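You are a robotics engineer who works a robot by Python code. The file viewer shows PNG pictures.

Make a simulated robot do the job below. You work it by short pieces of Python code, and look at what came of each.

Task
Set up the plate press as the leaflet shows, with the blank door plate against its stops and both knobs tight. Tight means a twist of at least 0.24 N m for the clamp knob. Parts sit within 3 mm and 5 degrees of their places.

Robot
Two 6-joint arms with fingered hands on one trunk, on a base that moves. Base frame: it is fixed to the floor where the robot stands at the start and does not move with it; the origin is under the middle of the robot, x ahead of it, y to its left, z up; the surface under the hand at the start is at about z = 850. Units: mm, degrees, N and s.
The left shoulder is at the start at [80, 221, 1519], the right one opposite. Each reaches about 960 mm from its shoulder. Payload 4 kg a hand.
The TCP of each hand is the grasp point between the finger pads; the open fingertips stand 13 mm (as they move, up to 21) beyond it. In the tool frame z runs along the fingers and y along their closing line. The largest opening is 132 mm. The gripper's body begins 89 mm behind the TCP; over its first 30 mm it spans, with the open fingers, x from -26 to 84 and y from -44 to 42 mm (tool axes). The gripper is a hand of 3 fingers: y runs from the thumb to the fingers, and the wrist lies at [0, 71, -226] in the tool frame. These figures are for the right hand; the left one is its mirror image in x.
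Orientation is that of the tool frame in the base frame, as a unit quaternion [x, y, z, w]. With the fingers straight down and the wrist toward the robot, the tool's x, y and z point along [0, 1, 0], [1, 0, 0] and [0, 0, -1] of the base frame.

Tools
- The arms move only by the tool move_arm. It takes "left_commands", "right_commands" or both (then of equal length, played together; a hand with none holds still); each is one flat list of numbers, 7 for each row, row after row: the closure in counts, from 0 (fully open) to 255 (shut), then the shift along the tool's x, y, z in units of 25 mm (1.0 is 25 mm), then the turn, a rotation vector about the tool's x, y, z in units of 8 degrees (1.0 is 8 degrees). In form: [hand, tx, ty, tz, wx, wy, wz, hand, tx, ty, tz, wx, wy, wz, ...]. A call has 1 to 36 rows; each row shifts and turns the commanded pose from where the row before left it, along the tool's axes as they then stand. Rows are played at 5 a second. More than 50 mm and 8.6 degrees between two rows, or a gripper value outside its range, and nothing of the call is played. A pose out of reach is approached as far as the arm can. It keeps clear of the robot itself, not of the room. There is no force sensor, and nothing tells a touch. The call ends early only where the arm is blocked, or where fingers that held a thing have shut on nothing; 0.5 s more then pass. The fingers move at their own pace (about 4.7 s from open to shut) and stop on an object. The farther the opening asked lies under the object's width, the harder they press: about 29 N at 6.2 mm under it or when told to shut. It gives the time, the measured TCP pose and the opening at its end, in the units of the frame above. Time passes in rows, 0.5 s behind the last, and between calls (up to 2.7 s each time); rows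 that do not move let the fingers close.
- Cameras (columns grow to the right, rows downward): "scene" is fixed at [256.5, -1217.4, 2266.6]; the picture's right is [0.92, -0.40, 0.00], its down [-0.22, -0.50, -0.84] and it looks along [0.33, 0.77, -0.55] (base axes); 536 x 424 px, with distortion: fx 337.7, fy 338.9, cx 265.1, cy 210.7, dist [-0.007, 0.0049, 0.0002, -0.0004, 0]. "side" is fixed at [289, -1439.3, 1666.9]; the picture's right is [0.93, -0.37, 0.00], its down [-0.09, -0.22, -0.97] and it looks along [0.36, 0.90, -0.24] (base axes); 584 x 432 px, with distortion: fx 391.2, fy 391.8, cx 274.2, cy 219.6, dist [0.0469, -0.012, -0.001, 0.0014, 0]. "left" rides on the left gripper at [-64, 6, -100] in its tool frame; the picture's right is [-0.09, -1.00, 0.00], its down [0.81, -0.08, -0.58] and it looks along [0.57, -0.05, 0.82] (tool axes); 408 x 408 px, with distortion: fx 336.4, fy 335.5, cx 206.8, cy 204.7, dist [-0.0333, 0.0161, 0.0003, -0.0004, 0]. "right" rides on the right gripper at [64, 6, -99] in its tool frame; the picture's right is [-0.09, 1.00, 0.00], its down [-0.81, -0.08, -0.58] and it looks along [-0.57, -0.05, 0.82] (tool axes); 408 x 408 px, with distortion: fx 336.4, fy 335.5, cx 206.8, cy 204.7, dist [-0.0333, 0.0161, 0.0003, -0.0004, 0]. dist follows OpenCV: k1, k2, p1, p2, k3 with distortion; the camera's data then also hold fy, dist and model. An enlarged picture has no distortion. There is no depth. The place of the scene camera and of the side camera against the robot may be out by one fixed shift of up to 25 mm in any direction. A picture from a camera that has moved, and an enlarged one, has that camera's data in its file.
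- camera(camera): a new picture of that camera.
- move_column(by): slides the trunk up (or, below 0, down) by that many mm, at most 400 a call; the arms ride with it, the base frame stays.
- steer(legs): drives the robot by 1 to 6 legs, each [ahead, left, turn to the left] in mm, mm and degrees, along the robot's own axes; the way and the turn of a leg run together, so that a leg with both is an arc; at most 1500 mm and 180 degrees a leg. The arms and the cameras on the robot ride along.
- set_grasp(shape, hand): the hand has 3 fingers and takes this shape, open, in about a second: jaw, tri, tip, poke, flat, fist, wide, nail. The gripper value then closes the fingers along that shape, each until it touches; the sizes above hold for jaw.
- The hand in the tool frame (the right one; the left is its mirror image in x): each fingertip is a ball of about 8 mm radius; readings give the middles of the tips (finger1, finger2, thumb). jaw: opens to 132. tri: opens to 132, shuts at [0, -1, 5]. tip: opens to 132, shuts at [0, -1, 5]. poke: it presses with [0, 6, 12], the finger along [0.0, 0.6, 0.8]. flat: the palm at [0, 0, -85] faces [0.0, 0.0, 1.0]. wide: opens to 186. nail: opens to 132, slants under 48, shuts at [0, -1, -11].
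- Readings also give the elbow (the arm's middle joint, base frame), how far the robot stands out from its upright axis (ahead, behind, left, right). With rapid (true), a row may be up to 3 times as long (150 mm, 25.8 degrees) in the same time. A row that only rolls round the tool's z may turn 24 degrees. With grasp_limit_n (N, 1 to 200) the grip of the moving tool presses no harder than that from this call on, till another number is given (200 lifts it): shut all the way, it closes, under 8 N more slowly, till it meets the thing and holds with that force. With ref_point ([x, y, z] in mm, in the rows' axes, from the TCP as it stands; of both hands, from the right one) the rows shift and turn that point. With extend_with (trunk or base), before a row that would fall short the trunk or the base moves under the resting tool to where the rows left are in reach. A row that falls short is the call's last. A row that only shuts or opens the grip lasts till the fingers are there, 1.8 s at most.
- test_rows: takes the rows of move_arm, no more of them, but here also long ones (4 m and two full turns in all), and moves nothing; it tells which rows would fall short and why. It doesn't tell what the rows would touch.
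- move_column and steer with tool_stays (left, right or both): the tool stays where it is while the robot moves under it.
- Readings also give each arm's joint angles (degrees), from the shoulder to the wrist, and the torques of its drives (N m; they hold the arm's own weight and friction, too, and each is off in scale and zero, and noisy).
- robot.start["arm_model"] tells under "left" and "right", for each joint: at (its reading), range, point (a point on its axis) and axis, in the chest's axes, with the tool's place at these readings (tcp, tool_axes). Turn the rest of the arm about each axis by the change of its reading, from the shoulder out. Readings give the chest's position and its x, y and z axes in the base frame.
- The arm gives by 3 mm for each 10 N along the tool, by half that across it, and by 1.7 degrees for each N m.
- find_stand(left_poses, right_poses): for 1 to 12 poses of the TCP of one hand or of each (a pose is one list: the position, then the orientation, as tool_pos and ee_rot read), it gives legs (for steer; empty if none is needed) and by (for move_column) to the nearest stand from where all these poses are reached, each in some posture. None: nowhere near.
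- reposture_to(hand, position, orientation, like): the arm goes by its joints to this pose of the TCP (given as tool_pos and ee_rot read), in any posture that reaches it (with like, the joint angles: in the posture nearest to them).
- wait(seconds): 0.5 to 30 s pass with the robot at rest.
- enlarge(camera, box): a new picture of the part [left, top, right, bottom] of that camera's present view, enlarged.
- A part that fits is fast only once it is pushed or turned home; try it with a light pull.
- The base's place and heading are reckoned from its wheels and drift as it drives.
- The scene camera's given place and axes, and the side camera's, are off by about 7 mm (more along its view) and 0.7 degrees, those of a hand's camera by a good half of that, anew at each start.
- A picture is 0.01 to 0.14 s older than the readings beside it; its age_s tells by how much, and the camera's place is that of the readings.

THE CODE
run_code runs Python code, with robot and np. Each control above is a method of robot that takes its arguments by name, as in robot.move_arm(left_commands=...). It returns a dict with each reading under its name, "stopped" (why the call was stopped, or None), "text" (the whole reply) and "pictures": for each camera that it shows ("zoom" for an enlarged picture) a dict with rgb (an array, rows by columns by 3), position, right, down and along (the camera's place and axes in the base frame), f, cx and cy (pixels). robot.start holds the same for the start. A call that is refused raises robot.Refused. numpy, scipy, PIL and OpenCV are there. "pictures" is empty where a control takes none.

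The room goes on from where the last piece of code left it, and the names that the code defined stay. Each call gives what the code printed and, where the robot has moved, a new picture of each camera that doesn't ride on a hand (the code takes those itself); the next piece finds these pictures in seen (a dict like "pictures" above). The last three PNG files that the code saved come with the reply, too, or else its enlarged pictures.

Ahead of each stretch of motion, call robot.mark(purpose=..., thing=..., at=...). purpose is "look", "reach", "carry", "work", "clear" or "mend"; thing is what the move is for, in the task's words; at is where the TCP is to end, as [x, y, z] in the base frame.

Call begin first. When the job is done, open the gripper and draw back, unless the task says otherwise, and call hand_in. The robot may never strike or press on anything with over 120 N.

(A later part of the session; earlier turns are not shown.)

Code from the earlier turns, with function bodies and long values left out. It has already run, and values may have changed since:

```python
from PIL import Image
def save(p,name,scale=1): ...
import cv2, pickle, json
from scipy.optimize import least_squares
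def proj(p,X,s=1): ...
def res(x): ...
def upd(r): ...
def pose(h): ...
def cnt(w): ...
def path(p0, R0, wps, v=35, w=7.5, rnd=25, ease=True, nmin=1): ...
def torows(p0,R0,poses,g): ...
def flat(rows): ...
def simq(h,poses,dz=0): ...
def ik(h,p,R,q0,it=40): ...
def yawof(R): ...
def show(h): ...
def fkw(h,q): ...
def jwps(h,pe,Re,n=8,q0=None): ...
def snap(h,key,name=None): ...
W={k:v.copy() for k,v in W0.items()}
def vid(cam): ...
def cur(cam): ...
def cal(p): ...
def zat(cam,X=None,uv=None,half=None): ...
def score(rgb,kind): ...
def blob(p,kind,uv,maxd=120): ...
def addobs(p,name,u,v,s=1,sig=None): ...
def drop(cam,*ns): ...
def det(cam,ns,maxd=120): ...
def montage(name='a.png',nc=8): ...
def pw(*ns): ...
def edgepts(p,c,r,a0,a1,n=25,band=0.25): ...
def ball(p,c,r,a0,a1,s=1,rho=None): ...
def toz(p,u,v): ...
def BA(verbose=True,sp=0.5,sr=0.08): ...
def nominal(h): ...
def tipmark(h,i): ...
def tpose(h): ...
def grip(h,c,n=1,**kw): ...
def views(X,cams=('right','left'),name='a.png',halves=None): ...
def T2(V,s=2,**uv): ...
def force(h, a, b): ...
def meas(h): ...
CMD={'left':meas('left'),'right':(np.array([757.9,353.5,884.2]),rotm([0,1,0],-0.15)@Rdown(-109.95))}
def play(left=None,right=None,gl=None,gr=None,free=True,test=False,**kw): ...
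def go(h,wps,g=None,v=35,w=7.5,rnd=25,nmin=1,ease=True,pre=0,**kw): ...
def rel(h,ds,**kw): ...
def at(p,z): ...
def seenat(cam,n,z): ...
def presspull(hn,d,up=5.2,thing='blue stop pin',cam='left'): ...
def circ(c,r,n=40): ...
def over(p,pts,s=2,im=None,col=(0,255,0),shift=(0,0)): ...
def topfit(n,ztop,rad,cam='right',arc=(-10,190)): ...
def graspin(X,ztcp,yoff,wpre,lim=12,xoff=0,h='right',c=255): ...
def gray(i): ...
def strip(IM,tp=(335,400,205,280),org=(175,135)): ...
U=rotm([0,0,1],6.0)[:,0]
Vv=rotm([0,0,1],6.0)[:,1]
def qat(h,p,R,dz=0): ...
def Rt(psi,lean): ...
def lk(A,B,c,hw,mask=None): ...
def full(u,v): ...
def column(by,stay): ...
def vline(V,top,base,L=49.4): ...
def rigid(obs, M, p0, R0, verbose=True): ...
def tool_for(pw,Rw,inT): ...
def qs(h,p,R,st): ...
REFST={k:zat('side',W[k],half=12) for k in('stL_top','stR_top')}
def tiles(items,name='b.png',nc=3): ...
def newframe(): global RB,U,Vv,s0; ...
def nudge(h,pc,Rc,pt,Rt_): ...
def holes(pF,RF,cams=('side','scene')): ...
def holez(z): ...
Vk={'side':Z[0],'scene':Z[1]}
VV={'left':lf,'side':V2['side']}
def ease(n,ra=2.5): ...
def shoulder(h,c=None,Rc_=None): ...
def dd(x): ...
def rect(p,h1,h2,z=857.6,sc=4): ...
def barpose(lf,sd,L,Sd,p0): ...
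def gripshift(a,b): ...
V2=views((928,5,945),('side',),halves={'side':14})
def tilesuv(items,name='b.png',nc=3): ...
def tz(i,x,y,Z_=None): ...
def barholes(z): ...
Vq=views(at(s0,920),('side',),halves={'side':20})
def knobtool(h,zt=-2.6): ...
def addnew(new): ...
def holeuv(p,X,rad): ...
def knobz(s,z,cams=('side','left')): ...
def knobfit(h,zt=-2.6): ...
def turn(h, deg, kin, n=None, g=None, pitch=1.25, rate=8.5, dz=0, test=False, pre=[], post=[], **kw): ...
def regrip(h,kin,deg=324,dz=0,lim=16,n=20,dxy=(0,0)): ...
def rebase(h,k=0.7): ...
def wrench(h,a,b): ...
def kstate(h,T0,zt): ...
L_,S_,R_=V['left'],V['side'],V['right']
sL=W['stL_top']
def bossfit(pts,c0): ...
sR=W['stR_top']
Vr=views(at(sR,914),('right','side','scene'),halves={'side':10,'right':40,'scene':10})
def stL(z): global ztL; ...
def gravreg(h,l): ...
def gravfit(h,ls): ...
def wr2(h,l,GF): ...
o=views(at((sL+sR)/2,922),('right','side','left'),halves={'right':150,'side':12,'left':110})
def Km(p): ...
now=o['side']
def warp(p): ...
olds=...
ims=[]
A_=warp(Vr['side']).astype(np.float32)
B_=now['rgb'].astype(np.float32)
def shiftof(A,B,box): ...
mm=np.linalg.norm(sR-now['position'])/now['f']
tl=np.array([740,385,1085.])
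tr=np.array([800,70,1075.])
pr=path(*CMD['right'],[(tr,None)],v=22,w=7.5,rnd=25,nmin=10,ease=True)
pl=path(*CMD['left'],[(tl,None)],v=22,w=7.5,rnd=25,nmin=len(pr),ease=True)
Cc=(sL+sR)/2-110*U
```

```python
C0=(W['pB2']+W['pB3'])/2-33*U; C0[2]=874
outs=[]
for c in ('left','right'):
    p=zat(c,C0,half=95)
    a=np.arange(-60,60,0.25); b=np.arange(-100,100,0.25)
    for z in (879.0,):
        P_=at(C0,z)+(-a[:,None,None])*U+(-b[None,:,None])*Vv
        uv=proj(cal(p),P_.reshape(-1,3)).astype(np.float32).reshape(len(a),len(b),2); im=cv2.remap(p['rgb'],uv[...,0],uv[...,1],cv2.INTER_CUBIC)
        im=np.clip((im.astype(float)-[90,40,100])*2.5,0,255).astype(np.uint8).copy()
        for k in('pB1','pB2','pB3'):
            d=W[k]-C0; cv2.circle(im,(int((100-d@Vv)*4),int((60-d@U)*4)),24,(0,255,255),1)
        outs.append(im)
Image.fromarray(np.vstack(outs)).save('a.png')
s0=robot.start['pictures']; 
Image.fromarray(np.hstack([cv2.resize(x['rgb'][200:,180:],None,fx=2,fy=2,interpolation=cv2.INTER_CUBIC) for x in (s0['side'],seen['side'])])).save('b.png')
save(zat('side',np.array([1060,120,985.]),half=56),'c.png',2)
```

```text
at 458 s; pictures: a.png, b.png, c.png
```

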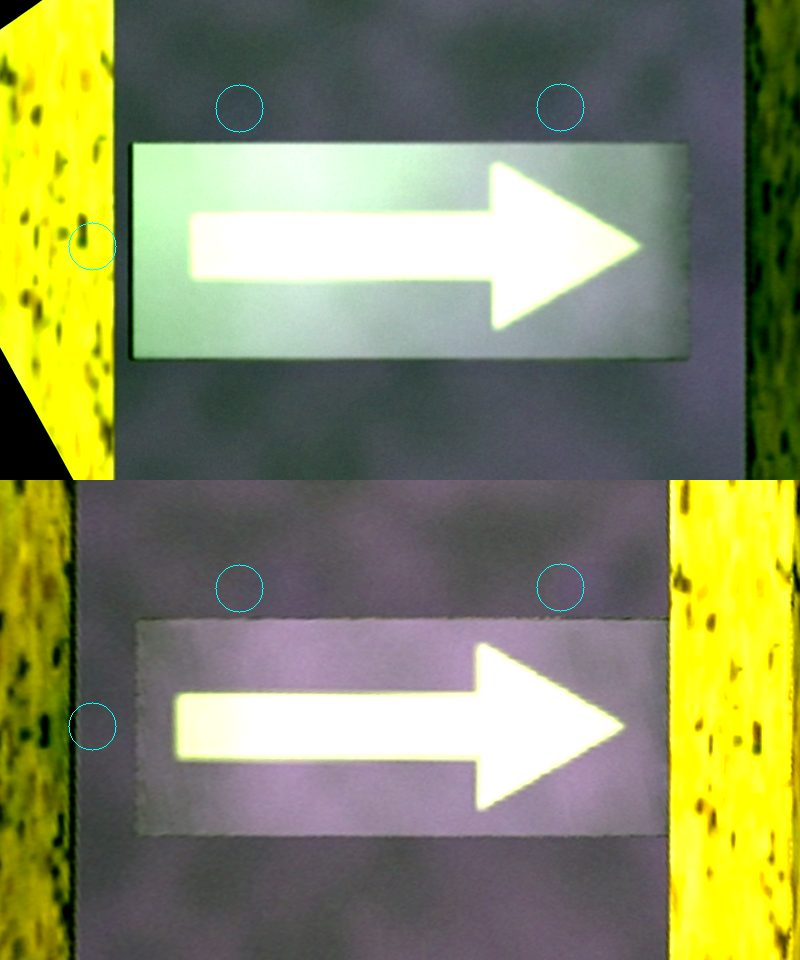

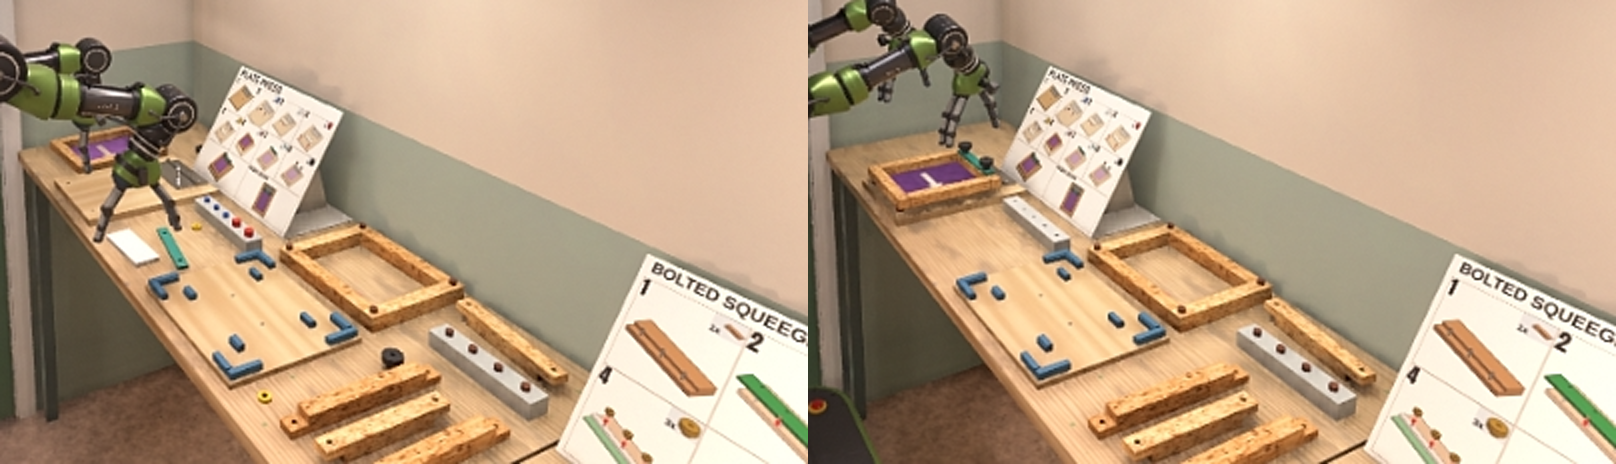

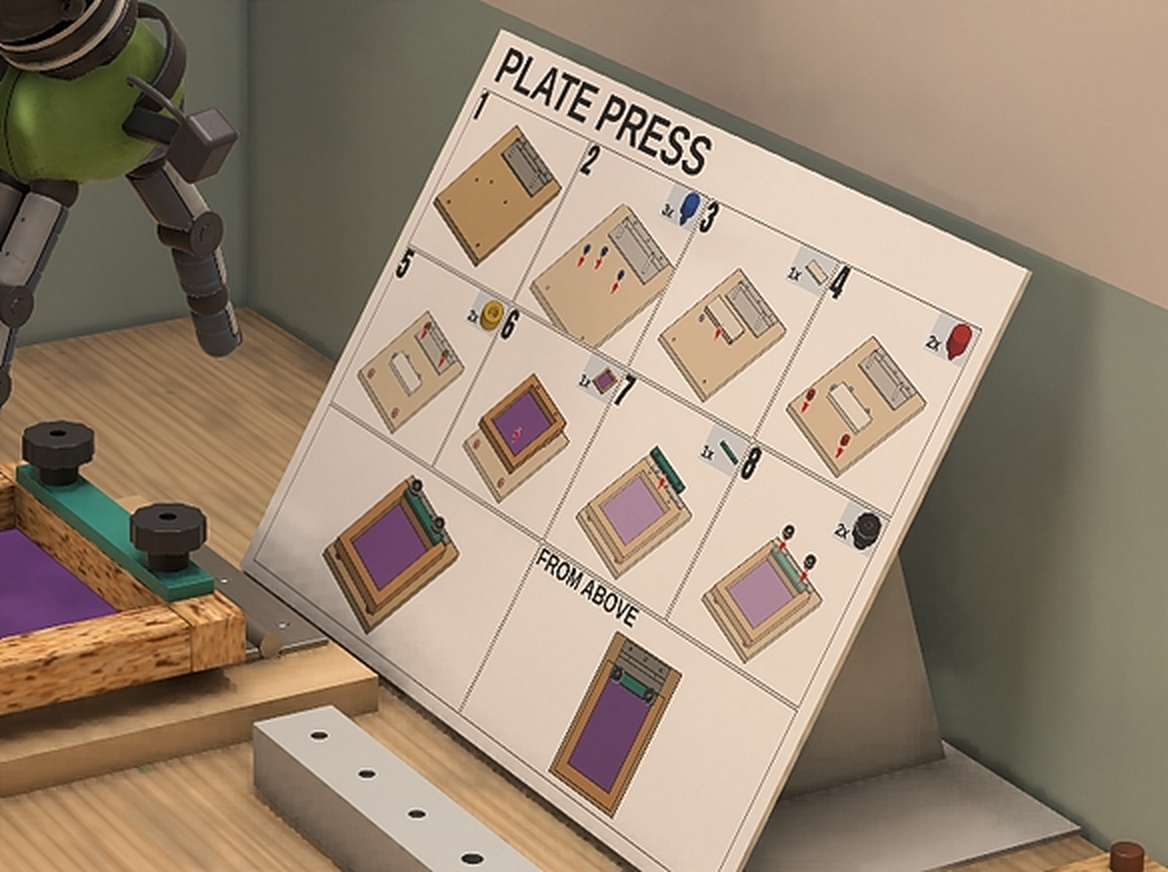

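Request:
hand_in()

```text
Handed in.
```

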